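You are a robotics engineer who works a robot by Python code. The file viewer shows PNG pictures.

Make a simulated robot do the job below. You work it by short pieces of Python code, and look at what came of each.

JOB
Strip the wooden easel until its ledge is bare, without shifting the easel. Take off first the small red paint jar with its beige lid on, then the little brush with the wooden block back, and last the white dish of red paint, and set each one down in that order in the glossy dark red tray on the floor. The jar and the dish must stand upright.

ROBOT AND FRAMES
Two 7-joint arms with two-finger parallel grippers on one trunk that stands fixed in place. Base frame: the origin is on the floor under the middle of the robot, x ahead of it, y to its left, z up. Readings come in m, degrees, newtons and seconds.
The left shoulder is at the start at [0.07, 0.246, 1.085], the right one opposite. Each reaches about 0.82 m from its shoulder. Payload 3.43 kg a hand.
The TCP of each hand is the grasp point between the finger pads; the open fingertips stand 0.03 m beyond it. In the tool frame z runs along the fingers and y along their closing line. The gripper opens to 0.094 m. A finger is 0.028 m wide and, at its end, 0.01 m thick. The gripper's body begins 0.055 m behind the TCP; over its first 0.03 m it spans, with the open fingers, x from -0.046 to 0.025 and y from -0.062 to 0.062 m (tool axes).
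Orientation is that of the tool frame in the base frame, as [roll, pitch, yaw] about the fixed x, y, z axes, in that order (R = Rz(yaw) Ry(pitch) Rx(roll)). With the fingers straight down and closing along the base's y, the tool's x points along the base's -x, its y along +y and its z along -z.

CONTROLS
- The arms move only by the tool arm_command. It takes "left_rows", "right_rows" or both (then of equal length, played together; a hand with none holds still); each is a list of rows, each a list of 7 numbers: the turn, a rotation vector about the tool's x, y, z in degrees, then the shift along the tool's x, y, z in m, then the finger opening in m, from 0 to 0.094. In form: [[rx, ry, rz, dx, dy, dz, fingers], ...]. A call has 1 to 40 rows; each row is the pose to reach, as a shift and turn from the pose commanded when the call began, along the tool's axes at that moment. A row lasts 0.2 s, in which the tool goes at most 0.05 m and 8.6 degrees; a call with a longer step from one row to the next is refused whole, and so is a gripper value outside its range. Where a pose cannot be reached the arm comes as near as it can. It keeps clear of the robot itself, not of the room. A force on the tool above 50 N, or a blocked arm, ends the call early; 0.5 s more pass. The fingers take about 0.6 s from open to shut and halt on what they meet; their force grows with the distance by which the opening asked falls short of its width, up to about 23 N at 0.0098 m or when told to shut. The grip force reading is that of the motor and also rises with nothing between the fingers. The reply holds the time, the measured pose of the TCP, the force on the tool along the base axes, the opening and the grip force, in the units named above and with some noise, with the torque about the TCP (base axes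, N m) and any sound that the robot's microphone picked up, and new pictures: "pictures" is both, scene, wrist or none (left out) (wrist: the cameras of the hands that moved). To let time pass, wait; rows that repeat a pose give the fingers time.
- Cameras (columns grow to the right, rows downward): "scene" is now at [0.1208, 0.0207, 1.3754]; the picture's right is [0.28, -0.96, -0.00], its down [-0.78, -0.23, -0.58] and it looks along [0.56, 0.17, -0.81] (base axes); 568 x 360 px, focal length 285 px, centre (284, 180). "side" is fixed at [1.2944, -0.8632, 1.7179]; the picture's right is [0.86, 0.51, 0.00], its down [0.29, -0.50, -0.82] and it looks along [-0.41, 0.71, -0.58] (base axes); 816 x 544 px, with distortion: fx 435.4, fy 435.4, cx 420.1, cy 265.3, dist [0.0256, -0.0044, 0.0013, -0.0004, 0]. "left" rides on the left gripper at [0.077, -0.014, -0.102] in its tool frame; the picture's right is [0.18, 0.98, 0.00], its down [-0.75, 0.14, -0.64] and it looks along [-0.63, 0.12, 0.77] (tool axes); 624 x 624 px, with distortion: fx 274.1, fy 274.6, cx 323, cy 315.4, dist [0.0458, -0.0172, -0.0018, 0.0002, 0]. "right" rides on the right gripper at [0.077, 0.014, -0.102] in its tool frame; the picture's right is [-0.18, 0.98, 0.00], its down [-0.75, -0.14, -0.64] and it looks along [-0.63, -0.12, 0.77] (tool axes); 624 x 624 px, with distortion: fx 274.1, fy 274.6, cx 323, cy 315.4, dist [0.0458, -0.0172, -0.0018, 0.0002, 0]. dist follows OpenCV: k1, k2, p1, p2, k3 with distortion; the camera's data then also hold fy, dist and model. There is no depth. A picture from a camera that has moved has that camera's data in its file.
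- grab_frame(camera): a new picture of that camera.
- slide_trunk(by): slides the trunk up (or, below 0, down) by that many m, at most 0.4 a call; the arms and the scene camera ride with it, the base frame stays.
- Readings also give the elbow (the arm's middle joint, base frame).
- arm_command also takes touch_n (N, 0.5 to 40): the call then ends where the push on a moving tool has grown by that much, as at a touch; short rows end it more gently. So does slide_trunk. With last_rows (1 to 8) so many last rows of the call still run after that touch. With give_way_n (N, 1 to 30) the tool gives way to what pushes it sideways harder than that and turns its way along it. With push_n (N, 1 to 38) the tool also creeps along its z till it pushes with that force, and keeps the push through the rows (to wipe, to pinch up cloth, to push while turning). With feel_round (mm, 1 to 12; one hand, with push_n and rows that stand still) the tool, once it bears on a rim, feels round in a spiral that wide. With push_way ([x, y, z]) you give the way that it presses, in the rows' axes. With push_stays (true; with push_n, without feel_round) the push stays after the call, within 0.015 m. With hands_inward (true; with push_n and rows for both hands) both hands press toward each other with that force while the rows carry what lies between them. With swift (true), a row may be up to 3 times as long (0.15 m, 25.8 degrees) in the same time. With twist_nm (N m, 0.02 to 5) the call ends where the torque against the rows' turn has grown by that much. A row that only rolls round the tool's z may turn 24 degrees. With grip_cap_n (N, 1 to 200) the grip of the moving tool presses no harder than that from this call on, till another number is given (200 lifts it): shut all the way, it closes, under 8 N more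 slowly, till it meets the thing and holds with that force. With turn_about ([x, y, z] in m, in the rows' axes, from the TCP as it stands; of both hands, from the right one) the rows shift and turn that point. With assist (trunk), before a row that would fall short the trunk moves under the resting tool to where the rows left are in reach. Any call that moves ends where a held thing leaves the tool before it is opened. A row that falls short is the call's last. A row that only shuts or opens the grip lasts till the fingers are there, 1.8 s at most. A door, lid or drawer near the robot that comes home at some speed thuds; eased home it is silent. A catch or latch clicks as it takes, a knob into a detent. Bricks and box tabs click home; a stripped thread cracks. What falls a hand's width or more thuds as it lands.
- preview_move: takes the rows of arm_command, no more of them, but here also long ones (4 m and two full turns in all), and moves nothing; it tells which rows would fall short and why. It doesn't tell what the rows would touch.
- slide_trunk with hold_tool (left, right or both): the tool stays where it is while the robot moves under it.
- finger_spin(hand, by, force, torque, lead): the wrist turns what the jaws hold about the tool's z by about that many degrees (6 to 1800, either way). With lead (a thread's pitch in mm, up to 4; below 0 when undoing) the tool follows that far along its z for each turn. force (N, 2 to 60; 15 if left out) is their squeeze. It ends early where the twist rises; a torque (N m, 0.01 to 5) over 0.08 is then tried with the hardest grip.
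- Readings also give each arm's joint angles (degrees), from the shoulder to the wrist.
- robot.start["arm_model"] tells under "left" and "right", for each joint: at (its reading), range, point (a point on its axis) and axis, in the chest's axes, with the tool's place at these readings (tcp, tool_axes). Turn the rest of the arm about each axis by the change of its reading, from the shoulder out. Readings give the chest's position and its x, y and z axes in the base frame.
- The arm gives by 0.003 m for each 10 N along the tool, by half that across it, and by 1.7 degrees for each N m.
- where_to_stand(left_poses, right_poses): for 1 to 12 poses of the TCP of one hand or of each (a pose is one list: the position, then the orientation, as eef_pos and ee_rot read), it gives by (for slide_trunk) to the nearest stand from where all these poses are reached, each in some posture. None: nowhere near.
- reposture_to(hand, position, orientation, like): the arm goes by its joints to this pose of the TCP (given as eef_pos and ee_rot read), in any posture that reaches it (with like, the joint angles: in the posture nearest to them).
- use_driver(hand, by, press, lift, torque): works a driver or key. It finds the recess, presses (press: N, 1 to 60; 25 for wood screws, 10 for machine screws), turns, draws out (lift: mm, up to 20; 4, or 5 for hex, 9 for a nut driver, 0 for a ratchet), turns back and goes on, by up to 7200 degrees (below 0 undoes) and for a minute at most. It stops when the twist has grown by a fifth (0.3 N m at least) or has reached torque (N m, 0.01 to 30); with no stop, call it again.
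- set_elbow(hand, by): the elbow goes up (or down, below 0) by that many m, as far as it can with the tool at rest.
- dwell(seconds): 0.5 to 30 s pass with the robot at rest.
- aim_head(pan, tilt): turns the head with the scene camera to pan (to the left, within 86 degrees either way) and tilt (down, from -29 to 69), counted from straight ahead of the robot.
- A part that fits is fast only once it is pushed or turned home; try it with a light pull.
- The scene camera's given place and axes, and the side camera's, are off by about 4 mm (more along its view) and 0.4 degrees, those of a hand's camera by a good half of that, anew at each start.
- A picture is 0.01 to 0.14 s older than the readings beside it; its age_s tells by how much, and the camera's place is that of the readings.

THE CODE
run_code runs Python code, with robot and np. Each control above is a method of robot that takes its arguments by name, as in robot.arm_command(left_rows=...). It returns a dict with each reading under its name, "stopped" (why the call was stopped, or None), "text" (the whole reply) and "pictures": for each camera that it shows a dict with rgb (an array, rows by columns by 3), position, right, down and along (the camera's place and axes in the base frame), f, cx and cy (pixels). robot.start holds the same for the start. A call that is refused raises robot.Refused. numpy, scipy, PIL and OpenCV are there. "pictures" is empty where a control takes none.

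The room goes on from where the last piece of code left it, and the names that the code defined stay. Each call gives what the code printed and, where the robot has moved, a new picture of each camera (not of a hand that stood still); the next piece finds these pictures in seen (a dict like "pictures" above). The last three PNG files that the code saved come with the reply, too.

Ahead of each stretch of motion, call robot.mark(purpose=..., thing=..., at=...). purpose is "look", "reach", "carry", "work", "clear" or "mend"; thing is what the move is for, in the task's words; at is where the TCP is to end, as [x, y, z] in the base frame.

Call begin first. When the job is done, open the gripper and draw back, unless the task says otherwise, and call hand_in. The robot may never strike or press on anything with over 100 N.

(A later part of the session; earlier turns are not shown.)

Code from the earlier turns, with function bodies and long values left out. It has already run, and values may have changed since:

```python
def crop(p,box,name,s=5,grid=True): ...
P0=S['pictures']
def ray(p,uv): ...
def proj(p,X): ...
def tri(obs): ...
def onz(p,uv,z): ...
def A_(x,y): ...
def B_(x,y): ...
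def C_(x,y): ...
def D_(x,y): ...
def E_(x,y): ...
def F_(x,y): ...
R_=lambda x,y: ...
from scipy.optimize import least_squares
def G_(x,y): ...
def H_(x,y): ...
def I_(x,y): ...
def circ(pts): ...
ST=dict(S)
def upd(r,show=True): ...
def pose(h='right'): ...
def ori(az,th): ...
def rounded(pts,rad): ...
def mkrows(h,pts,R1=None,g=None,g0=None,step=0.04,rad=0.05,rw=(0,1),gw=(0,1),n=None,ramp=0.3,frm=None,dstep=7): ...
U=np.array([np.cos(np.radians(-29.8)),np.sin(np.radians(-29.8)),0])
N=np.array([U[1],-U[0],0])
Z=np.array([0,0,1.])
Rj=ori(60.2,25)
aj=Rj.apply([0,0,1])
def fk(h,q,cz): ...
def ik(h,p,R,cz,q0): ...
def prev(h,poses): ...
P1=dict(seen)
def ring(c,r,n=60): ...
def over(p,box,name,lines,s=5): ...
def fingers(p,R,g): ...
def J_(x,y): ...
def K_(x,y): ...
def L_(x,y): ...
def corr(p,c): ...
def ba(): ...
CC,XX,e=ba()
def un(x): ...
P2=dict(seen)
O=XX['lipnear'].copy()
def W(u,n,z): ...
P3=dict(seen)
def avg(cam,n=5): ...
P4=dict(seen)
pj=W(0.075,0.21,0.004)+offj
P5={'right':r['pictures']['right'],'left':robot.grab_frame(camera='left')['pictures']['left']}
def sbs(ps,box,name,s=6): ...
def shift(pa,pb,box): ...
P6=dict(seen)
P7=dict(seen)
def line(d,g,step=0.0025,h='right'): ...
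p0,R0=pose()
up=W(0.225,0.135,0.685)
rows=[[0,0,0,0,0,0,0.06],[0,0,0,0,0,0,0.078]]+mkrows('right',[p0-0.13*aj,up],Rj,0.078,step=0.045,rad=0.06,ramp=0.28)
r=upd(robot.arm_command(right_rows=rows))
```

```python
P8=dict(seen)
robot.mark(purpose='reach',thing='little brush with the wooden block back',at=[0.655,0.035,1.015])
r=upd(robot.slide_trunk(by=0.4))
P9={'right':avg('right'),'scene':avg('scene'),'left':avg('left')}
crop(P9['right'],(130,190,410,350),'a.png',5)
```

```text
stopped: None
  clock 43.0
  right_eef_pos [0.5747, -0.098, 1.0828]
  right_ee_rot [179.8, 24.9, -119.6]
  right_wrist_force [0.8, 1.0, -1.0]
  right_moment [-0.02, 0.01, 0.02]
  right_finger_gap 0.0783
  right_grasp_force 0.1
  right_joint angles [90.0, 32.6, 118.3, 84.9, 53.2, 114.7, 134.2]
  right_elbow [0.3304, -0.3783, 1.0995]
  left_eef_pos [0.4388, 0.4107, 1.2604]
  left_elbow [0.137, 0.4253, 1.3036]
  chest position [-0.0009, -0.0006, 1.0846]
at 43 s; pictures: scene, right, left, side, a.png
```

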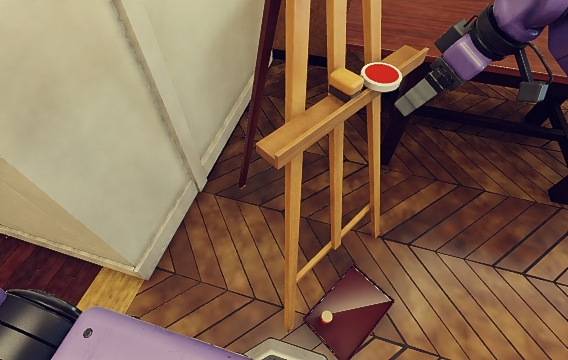

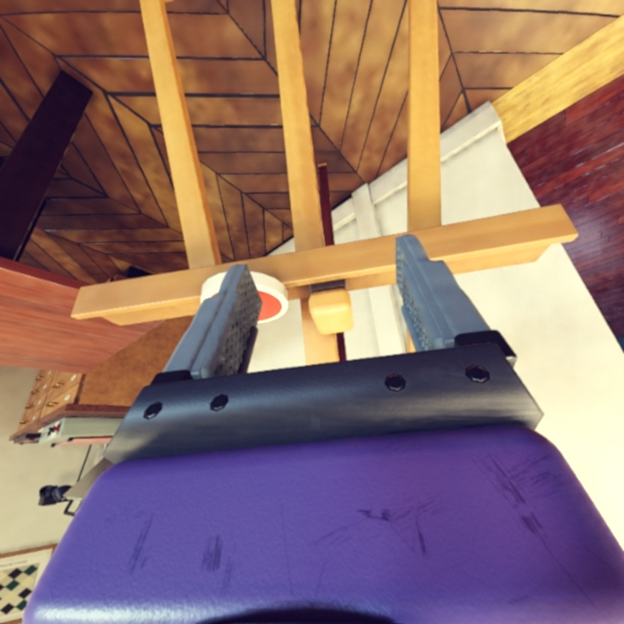

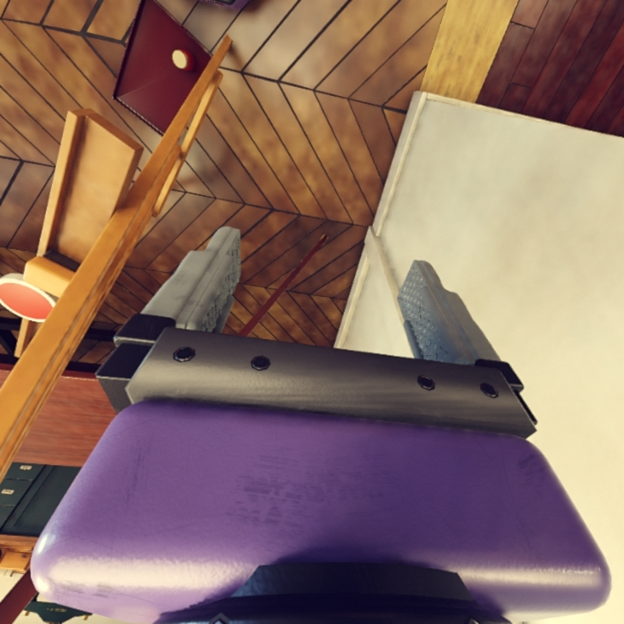

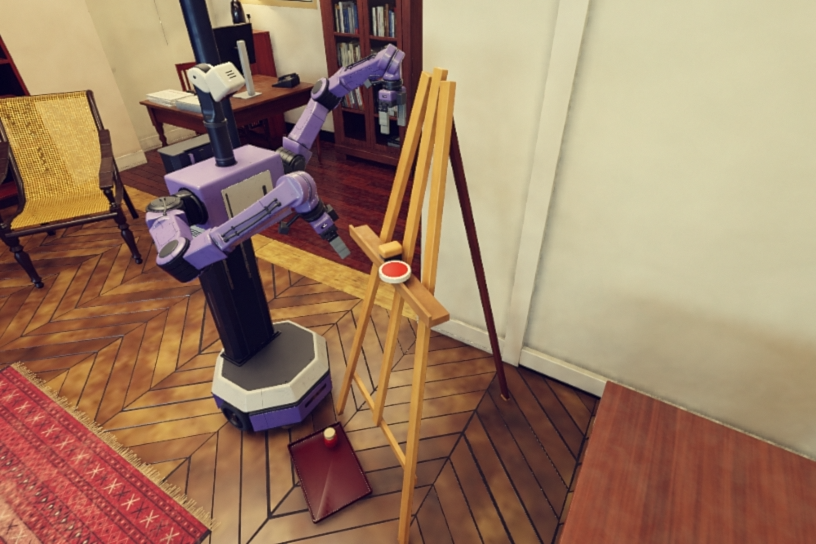

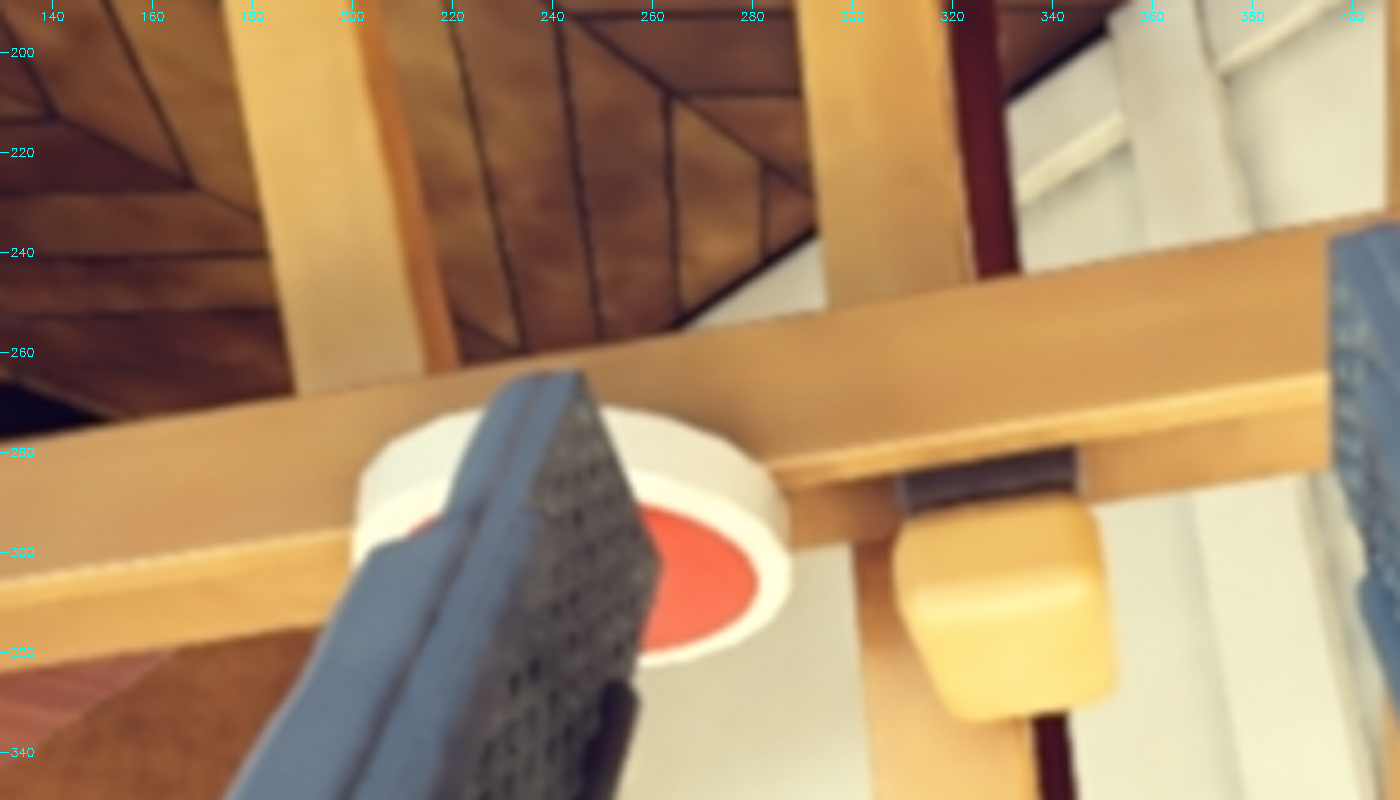

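```python
def M_(x,y):return (P9['right'],(130+x/5-.5,190+y/5-.5))
for PP in (P2,P3,P4,P5,P6,P7,P8,P9):
    for k in PP: PP[k]['name']=k
def cc(p):return corr(p,CC[p['name']])
sil=[L_(*q) for q in [(289,440),(312,375),(360,335),(460,314),(550,298),(610,312),(740,415),(850,510),(867,560),(850,635),(760,659),(650,668),(570,638),(450,570),(340,508)]]
sil+=[M_(*q) for q in [(894,570),(910,522),(990,502),(1070,495),(1102,535),(1112,610),(1117,680),(1090,707),(1010,718),(960,718),(922,660)]]
sil+=[A_(*q) for q in [(535,360),(545,320),(610,286),(680,315),(742,360),(735,405),(668,456),(600,424),(540,388)]]
sil+=[B_(*q) for q in [(339,410),(400,372),(460,356),(505,400),(500,445),(440,463),(385,477),(348,445)]]
def sdf_box(P,q):
    u,n,z,a,hu,hn,hz,rr=q
    d=P-W(u,n,z);ca,sa=np.cos(a),np.sin(a);x=d@U;y=d@N
    L=np.abs(np.c_[ca*x+sa*y,-sa*x+ca*y,d[:,2]])-(np.array([hu,hn,hz])-rr)
    return np.linalg.norm(np.maximum(L,0),axis=1)+np.minimum(L.max(1),0)-rr
def silfit(sil,sdf,q0,c0):
    rays=[]
    for p,uv in sil:
        o,v=ray(cc(p),uv);t0=(c0-o)@v;rays.append((o+np.outer(t0+np.linspace(-.07,.07,701),v),t0/p['f']))
    f=lambda q:np.array([sdf(P,q).min()/s for P,s in rays])
    r=least_squares(f,q0,loss='soft_l1',x_scale=0.01);return r.x,np.sqrt(np.mean(r.fun**2))
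qb,e=silfit(sil,sdf_box,[0.23,-0.033,1.003,0,0.021,0.032,0.012,0.005],W(0.23,-0.033,1.0));print(qb,e)
def boxl(u,n,z,a,hu,hn,hz,rr=0):
    e1=np.cos(a)*U+np.sin(a)*N;e2=-np.sin(a)*U+np.cos(a)*N;c=W(u,n,z)
    return [np.array([c+i*hu*e1+j*hn*e2+k*hz*Z for i,j in[(1,1),(1,-1),(-1,-1),(-1,1),(1,1)]]) for k in(1,-1)]
Ls=boxl(*qb)+[ring(W(0.3242,-0.0018,z),0.045) for z in (0.98,0.996)]+[np.array([W(u,0,0.9795) for u in np.linspace(0,.53,20)])]
over(cc(P9['right']),(130,190,410,350),'a.png',Ls,5)
over(cc(P3['right']),(0,250,250,380),'b.png',Ls,6)
crop(P3['right'],(0,270,170,360),'c.png',9)
print('mast',[un(onz(cc(P9['right']),M_(853,548)[1],0.966)),un(onz(cc(P1['right']),L_(565,640)[1],0.99))])
```

```text
[ 0.2364 -0.0335  1.0047  0.0087  0.0226  0.0334  0.0148  0.0096] 0.5417159172200784
mast [array([ 0.2792, -0.0619,  0.966 ]), array([ 0.2997, -0.0861,  0.99  ])]
at 43 s; pictures: a.png, b.png, c.png
```

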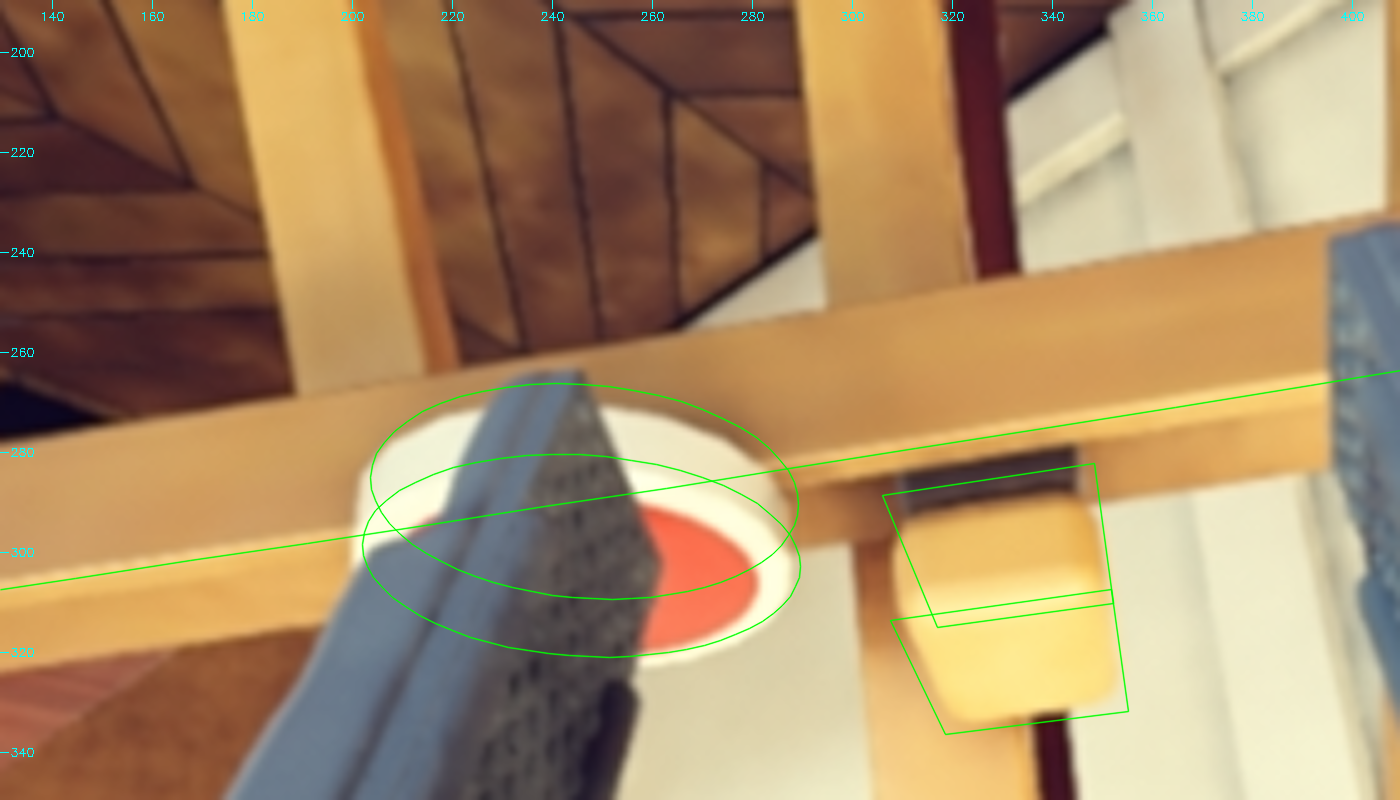

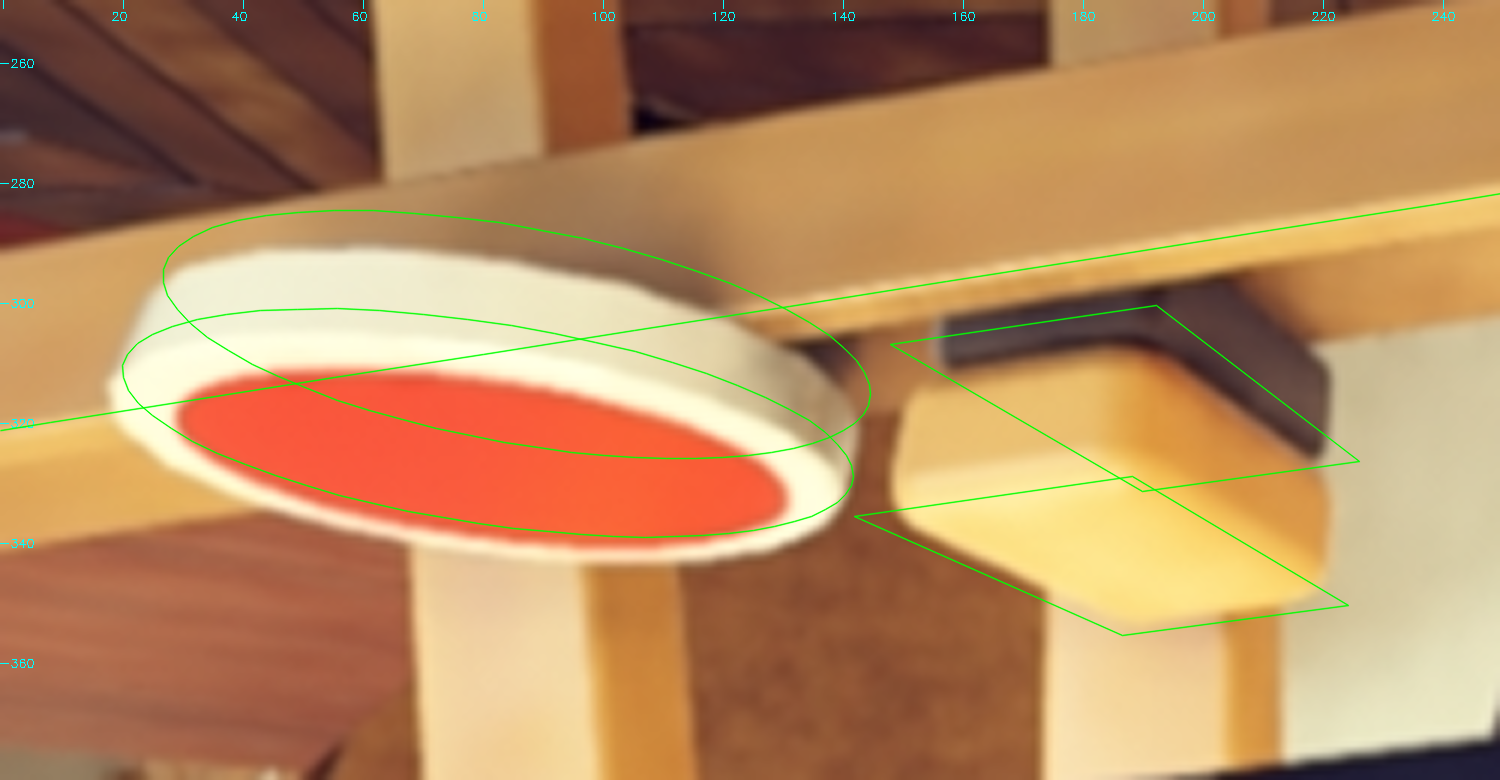

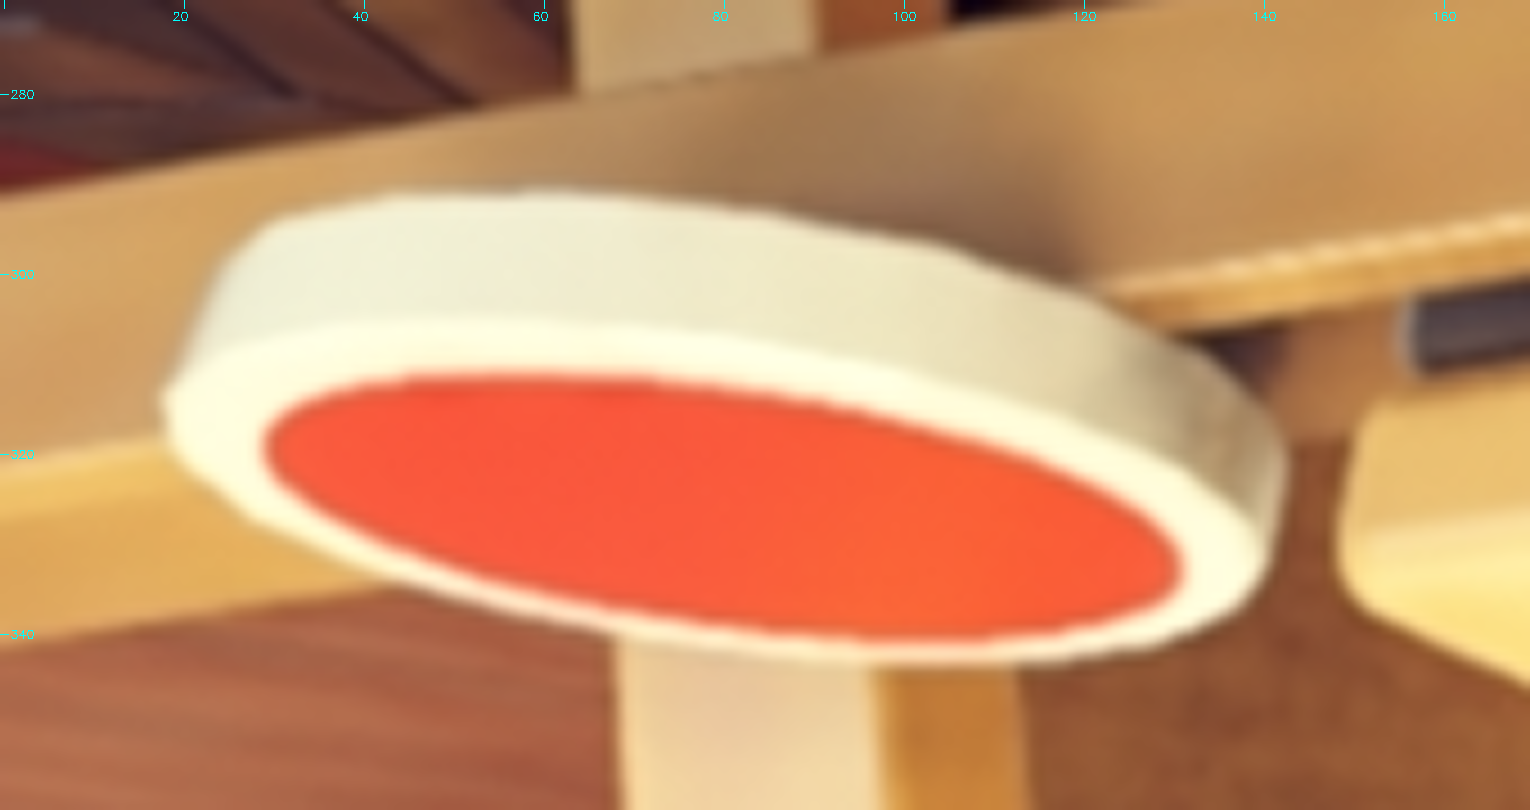

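```python
def Q_(x,y):return (P3['right'],(0+x/9-.5,270+y/9-.5))
sild=[Q_(*q) for q in [(163,400),(195,320),(235,250),(300,212),(400,193),(560,190),(760,212),(940,246),(1090,295),(1210,350),(1285,445),(1272,560),(1230,610),(1100,652),(930,664),(700,645),(480,600),(260,522),(180,460)]]
sild+=[M_(*q) for q in [(353,530),(360,475),(400,435),(460,411),(630,409),(700,425),(760,462),(787,520),(792,575),(770,622),(720,651),(660,665)]]
sild+=[L_(*q) for q in [(10,222),(100,260),(200,312),(270,362),(300,565),(240,595),(150,604),(50,600)]]
sild+=[F_(*q) for q in [(156,890),(200,800),(300,735),(430,702),(520,730),(577,815),(540,895),(440,975),(300,1012),(200,980)]]
sild+=[A_(*q) for q in [(723,318),(760,270),(830,251),(920,275),(974,345),(950,400),(870,433),(780,412)]]
sild+=[B_(*q) for q in [(341,570),(380,508),(455,491),(540,515),(569,570),(540,628),(455,655),(370,630)]]
def sdf_cyl(P,q):
    u,n,z0,z1,r0,r1=q
    d=P-W(u,n,0);rho=np.hypot(d[:,0],d[:,1]);z=P[:,2]
    rr=r0+(r1-r0)*np.clip((z-z0)/(z1-z0),0,1)
    L=np.c_[rho-rr,np.maximum(z0-z,z-z1)]
    return np.linalg.norm(np.maximum(L,0),axis=1)+np.minimum(L.max(1),0)
qd,e=silfit(sild,sdf_cyl,[0.325,-0.002,0.984,0.998,0.045,0.045],W(0.325,0,0.99));print(qd,e)
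qd2,e=silfit(sild[:49],sdf_cyl,[0.325,-0.002,0.984,0.998,0.045,0.045],W(0.325,0,0.99));print(qd2,e)
def gpts(g):
    P=[]
    for s in(1,-1):
        for z in np.arange(-0.055,0.0301,0.002):
            th=0.0115 if z>0.009 else (0.017 if z>-0.012 else 0.02)
            for x in np.linspace(-.015,.015,11):
                for y in (0,th/2,th):P.append([x,s*(g/2+y),z])
    for x in np.linspace(-.046,.025,8):
        for y in np.linspace(-.062,.062,13):
            for z in(-.055,-.085,-.12):P.append([x,y,z])
    return np.array(P)
def clear(p,R,g):
    P=p+R.apply(gpts(g));d=P-O;u=d@U;n=d@N;z=P[:,2]
    return dict(dish=sdf_cyl(P,qd).min(),plane=(n+0.058+(z-0.966)*0.19).min(),lip=sdf_box(P,[0.265,0,0.961,0,0.265,0.005,0.02,0]).min(),floor=sdf_box(P,[0.265,-0.029,0.956,0,0.265,0.029,0.01,0]).min(),brush=sdf_box(P,qb).min())
for th,n,z,g in[(25,-0.024,1.010,0.058),(25,-0.026,1.012,0.058),(20,-0.028,1.012,0.058),(25,-0.026,1.012,0.062)]:
    R=ori(60.2,th);p=W(0.2355,n,z);a=R.apply([0,0,1])
    for b in(0,0.01,0.02,0.03):print(th,n,z,g,b,{k:round(float(v),4) for k,v in clear(p-b*a,R,g).items()})
    print(prev('right',[(p-0.06*a,R),(p,R),(p+0.05*Z,R)]))
```

```text
[ 0.3263 -0.0022  0.9842  0.9996  0.046   0.0447] 0.592896686036824
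[ 0.3263 -0.0022  0.9843  0.9997  0.0458  0.0449] 0.5690829711359713
25 -0.024 1.01 0.058 0 {'dish': 0.0012, 'plane': 0.0127, 'lip': 0.0145, 'floor': 0.0114, 'brush': 0.0054}
25 -0.024 1.01 0.058 0.01 {'dish': 0.0066, 'plane': 0.0187, 'lip': 0.0145, 'floor': 0.0204, 'brush': 0.0054}
25 -0.024 1.01 0.058 0.02 {'dish': 0.0066, 'plane': 0.0246, 'lip': 0.0172, 'floor': 0.0295, 'brush': 0.0054}
25 -0.024 1.01 0.058 0.03 {'dish': 0.0079, 'plane': 0.0306, 'lip': 0.0241, 'floor': 0.0386, 'brush': 0.0056}
every row is in reach
25 -0.026 1.012 0.058 0 {'dish': 0.0019, 'plane': 0.0111, 'lip': 0.0171, 'floor': 0.0134, 'brush': 0.0054}
25 -0.026 1.012 0.058 0.01 {'dish': 0.0072, 'plane': 0.017, 'lip': 0.0171, 'floor': 0.0224, 'brush': 0.0054}
25 -0.026 1.012 0.058 0.02 {'dish': 0.0072, 'plane': 0.023, 'lip': 0.02, 'floor': 0.0315, 'brush': 0.0054}
25 -0.026 1.012 0.058 0.03 {'dish': 0.0095, 'plane': 0.0289, 'lip': 0.0265, 'floor': 0.0406, 'brush': 0.0056}
every row is in reach
20 -0.028 1.012 0.058 0 {'dish': 0.0024, 'plane': 0.0105, 'lip': 0.0172, 'floor': 0.0136, 'brush': 0.0054}
20 -0.028 1.012 0.058 0.01 {'dish': 0.0075, 'plane': 0.0157, 'lip': 0.0174, 'floor': 0.023, 'brush': 0.0054}
20 -0.028 1.012 0.058 0.02 {'dish': 0.0075, 'plane': 0.0209, 'lip': 0.0211, 'floor': 0.0324, 'brush': 0.0054}
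20 -0.028 1.012 0.058 0.03 {'dish': 0.0107, 'plane': 0.0261, 'lip': 0.0281, 'floor': 0.0418, 'brush': 0.0056}
every row is in reach
25 -0.026 1.012 0.062 0 {'dish': 0.0, 'plane': 0.0111, 'lip': 0.0171, 'floor': 0.0134, 'brush': 0.0074}
25 -0.026 1.012 0.062 0.01 {'dish': 0.0053, 'plane': 0.017, 'lip': 0.0171, 'floor': 0.0224, 'brush': 0.0074}
25 -0.026 1.012 0.062 0.02 {'dish': 0.0053, 'plane': 0.023, 'lip': 0.02, 'floor': 0.0315, 'brush': 0.0074}
25 -0.026 1.012 0.062 0.03 {'dish': 0.0083, 'plane': 0.0289, 'lip': 0.0265, 'floor': 0.0406, 'brush': 0.0076}
every row is in reach
at 43 s; pictures: scene, side
```

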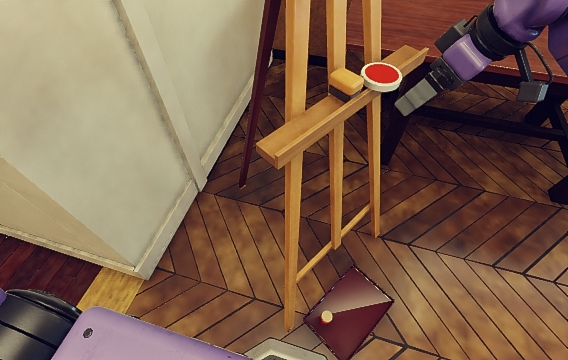

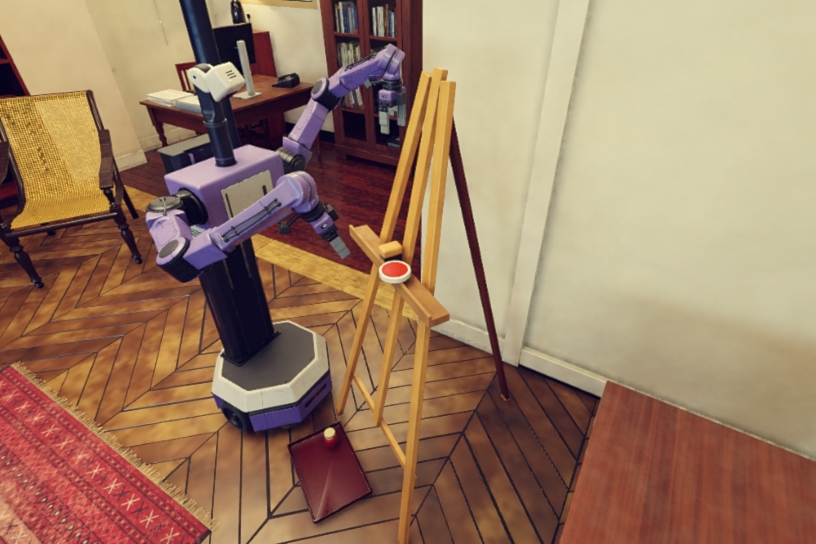

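```python
tcp_b=W(0.2355,-0.0265,1.015)
print(clear(tcp_b,Rj,0.056))
robot.mark(purpose='reach',thing='little brush with the wooden block back',at=[float(v) for v in tcp_b])
rows=mkrows('right',[tcp_b-0.078*aj,tcp_b-0.045*aj],Rj,0.056,0.078,gw=(0,0.5),step=0.03,rad=0.04,ramp=0.45)
r=upd(robot.arm_command(right_rows=rows))
P10={'right':avg('right'),'left':avg('left')}
Ls=boxl(*qb)+[ring(W(qd[0],qd[1],z),0.045) for z in qd[2:4]]+fingers(*pose(),ST['right_finger_gap'])+fingers(tcp_b,Rj,0.056)
over(cc(P10['right']),(80,160,440,370),'a.png',Ls,4)
print(un(pose()[0]))
```

```text
{'dish': np.float64(0.004109902077556124), 'plane': np.float64(0.011170159743358945), 'lip': np.float64(0.018868694200960524), 'floor': np.float64(0.016377800249826498), 'brush': np.float64(0.004374128612721788)}
stopped: None
  clock 45.3
  right_eef_pos [0.6503, 0.018, 1.0572]
  right_ee_rot [-179.9, 25.1, -119.8]
  right_wrist_force [0.5, -1.0, 0.5]
  right_moment [-0.01, 0.03, 0.0]
  right_finger_gap 0.0557
  right_grasp_force 0.1
  right_joint angles [93.6, 5.3, 114.2, 50.2, 50.5, 105.0, 130.9]
  right_elbow [0.356, -0.2446, 1.1153]
  left_eef_pos [0.4389, 0.4109, 1.2609]
  left_elbow [0.1394, 0.4251, 1.3077]
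  chest position [-0.0009, -0.0004, 1.0846]
  * right joints allow a turn about the tool's z of [50.0, -300.0]
[ 0.2345 -0.0067  1.0572]
at 45 s; pictures: scene, right, side, a.png
```

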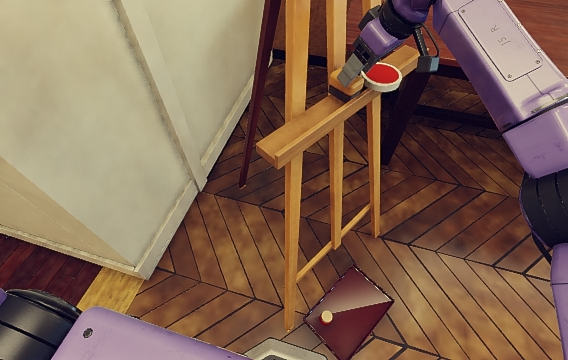

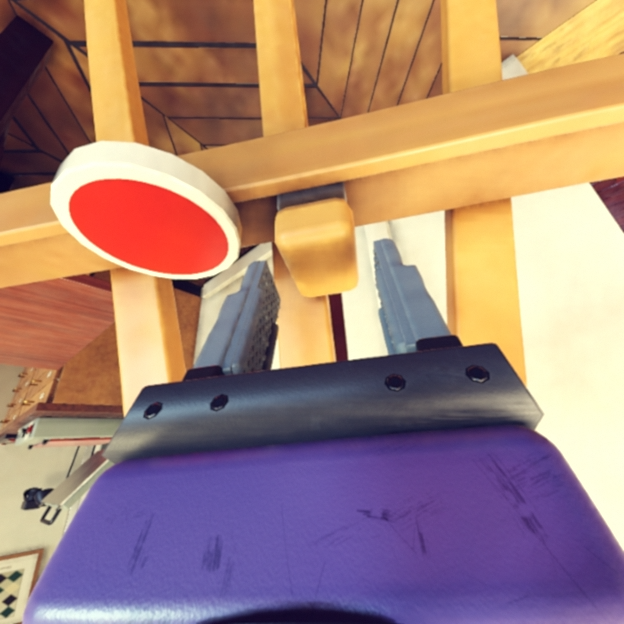

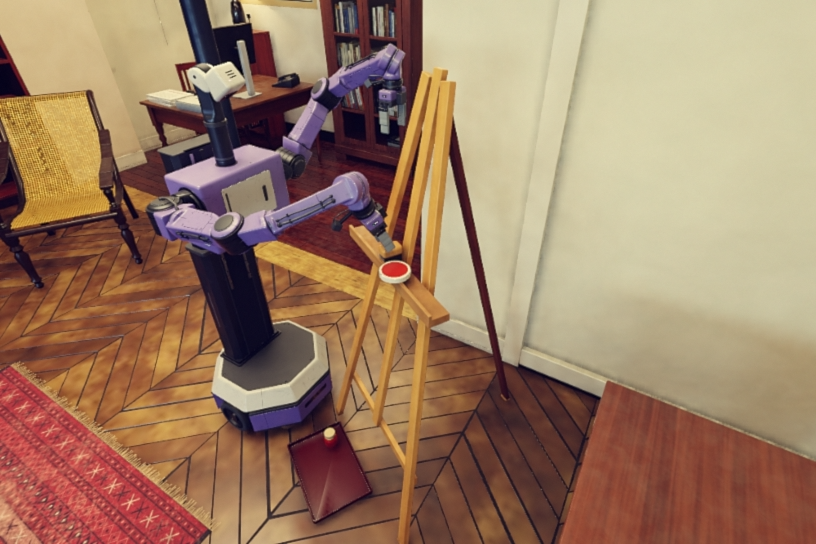

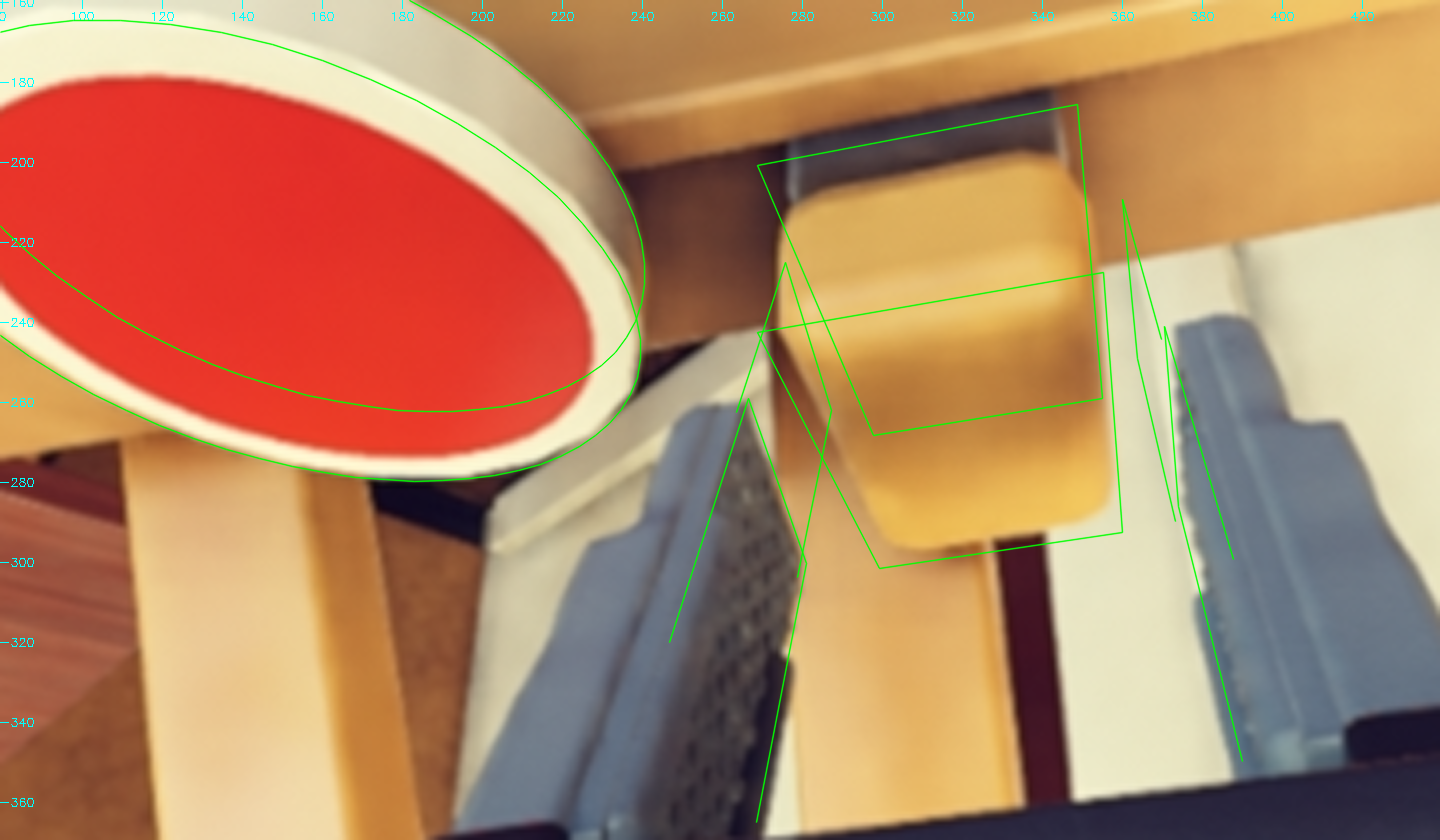

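```python
tcp_b=W(0.2358,-0.0275,1.015)
robot.mark(purpose='reach',thing='little brush with the wooden block back',at=[float(v) for v in tcp_b])
r=upd(robot.arm_command(right_rows=line(tcp_b-pose()[0],0.056,step=0.005),touch_n=2.5),False)
print(r['stopped'],un(pose()[0]),r['right_wrist_force'])
if r['stopped'] is None:
    r=upd(robot.arm_command(right_rows=[[0,0,0,0,0,0,0.048],[0,0,0,0,0,0,0.0]]))
```

```text
None [ 0.2351 -0.0272  1.0145] [-0.8, -0.4, 0.3]
stopped: None
  clock 49.0
  right_eef_pos [0.6608, 0.0355, 1.0147]
  right_ee_rot [-179.9, 25.1, -119.8]
  right_wrist_force [-0.5, 0.0, 0.5]
  right_moment [0.01, -0.02, 0.04]
  right_finger_gap 0.0478
  right_grasp_force 22.6
  right_joint angles [90.2, 1.3, 113.8, 45.2, 50.0, 99.7, 131.2]
  right_elbow [0.3586, -0.2254, 1.1004]
  left_eef_pos [0.4385, 0.4103, 1.2613]
  left_elbow [0.1394, 0.4251, 1.3077]
  chest position [-0.001, -0.0005, 1.0846]
  * left_mean force [0.08, 0.02, 0.05]
  * right_mean force [-0.97, -0.47, 0.33]
  * right joints allow a turn about the tool's z of [40.0, -300.0]
at 49 s; pictures: scene, right, side
```

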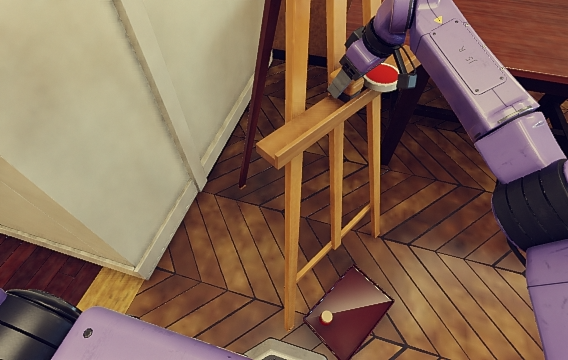

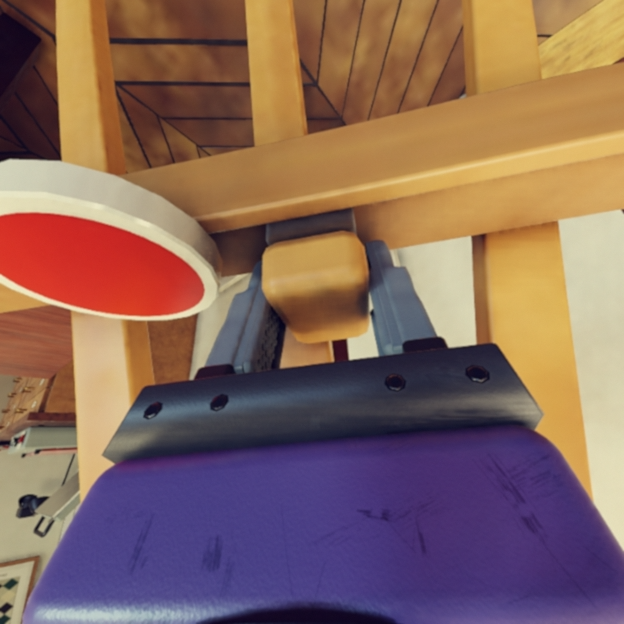

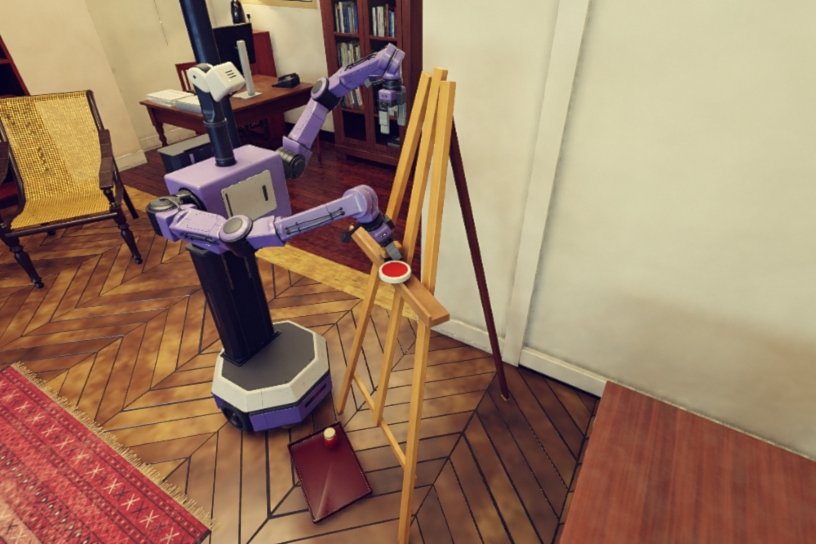

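```python
P11={'right':avg('right')};p11,R11=pose()
offb=p11-W(qb[0],qb[1],0.9645)
pbp=W(0.085,0.305,0.0002)+offb
print(pbp,prev('right',[(p11+0.06*Z,Rj),(np.r_[pbp[:2],0.95],Rj),(pbp+0.5*Z,Rj),(pbp+0.39*Z,Rj)]))
robot.mark(purpose='carry',thing='little brush with the wooden block back',at=[float(v) for v in pbp])
r=upd(robot.arm_command(right_rows=line([0,0,0.022],0.0,step=0.005),touch_n=5,pictures='wrist'))
print(shift(P11['right'],r['pictures']['right'],(268,228,365,335)))
```

```text
[ 0.3612 -0.183   0.0504] every row is in reach
stopped: stopped in row 3 (right hand): the force on the tool changed by as much as was asked; the commanded pose now lies on the row's line, as far along as the tool got
  clock 50.0
  right_eef_pos [0.6612, 0.0358, 1.0142]
  right_ee_rot [180.0, 25.1, -119.8]
  right_wrist_force [-0.8, -0.6, 0.3]
  right_moment [0.01, 0.02, 0.0]
  right_finger_gap 0.0478
  right_grasp_force 21.9
  right_joint angles [90.3, 1.2, 113.7, 44.9, 50.2, 99.8, 131.0]
  right_elbow [0.3599, -0.2251, 1.1001]
  left_eef_pos [0.4387, 0.4103, 1.2613]
  left_elbow [0.1394, 0.4251, 1.3077]
  chest position [-0.0009, -0.0005, 1.0847]
  * right joints allow a turn about the tool's z of [40.0, -300.0]
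  * stopped in row 3 (right hand) the force on the tool changed by as much as was asked; the commanded pose now lies on the row's line, as far along as the tool got
(1.0, array([0.0529, 0.0098], dtype=float32))
at 50 s; pictures: scene, side
```

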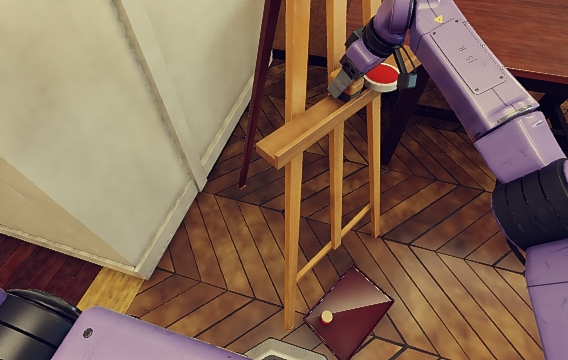

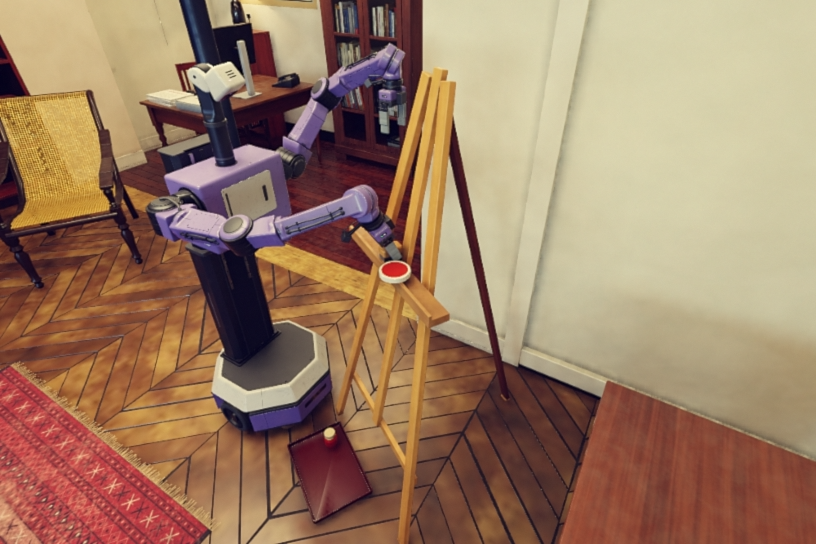

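```python
print(r['text'])
P12={'right':avg('right'),'left':avg('left'),'side':avg('side'),'scene':avg('scene')}
print('dish',shift(P11['right'],P12['right'],(5,150,230,325)),'lip',shift(P11['right'],P12['right'],(420,40,600,260)),'floor',shift(P11['right'],P12['right'],(310,5,460,90)))
print('side',shift(P0['side'],P12['side'],(415,62,460,140)),shift(P0['side'],P12['side'],(400,285,455,330)))
crop(P12['right'],(180,150,440,380),'a.png',5)
crop(P9['scene'],(315,50,385,110),'b.png',16)
crop(P4['right'],(0,240,200,420),'c.png',6)
```

```text
clock: 50.0
left_eef_pos: [0.4387, 0.4103, 1.2613]
left_ee_rot: [180.0, 0.0, 179.9]
left_wrist_force: [0.9, 0.1, 0.6]
left_moment: [-0.01, -0.01, 0.0]
left_finger_gap: 0.094
left_grasp_force: 0.1
left_joint angles: [169.7, 40.6, 27.2, 70.4, 14.3, -146.6, 65.7]
left_elbow: [0.1394, 0.4251, 1.3077]
right_eef_pos: [0.6612, 0.0358, 1.0142]
right_ee_rot: [180.0, 25.1, -119.8]
right_wrist_force: [-0.8, -0.6, 0.3]
right_moment: [0.01, 0.02, 0.0]
right_finger_gap: 0.0478
right_grasp_force: 21.9
right_joint angles: [90.3, 1.2, 113.7, 44.9, 50.2, 99.8, 131.0]
right_elbow: [0.3599, -0.2251, 1.1001]
right joints allow a turn about the tool's z of: [40.0, -300.0]
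trunk travel left (down, up): [-0.666, 0.174]
chest position: [-0.0009, -0.0005, 1.0847]
chest axes: [[1.0, 0.0, -0.0001], [0.0, 1.0, -0.0001], [0.0001, 0.0001, 1.0]]
head pan, tilt: [16.4, 54.3]
stopped in row 3 (right hand): the force on the tool changed by as much as was asked; the commanded pose now lies on the row's line, as far along as the tool got
dish (0.997, array([ 0.1333, -0.6152], dtype=float32)) lip (0.998, array([-0.5273, -1.0452], dtype=float32)) floor (0.997, array([-1.0344,  0.5065], dtype=float32))
side (0.998, array([ 0.0108, -0.0577], dtype=float32)) (0.99, array([-0.0406,  0.0978], dtype=float32))
at 50 s; pictures: a.png, b.png, c.png
```

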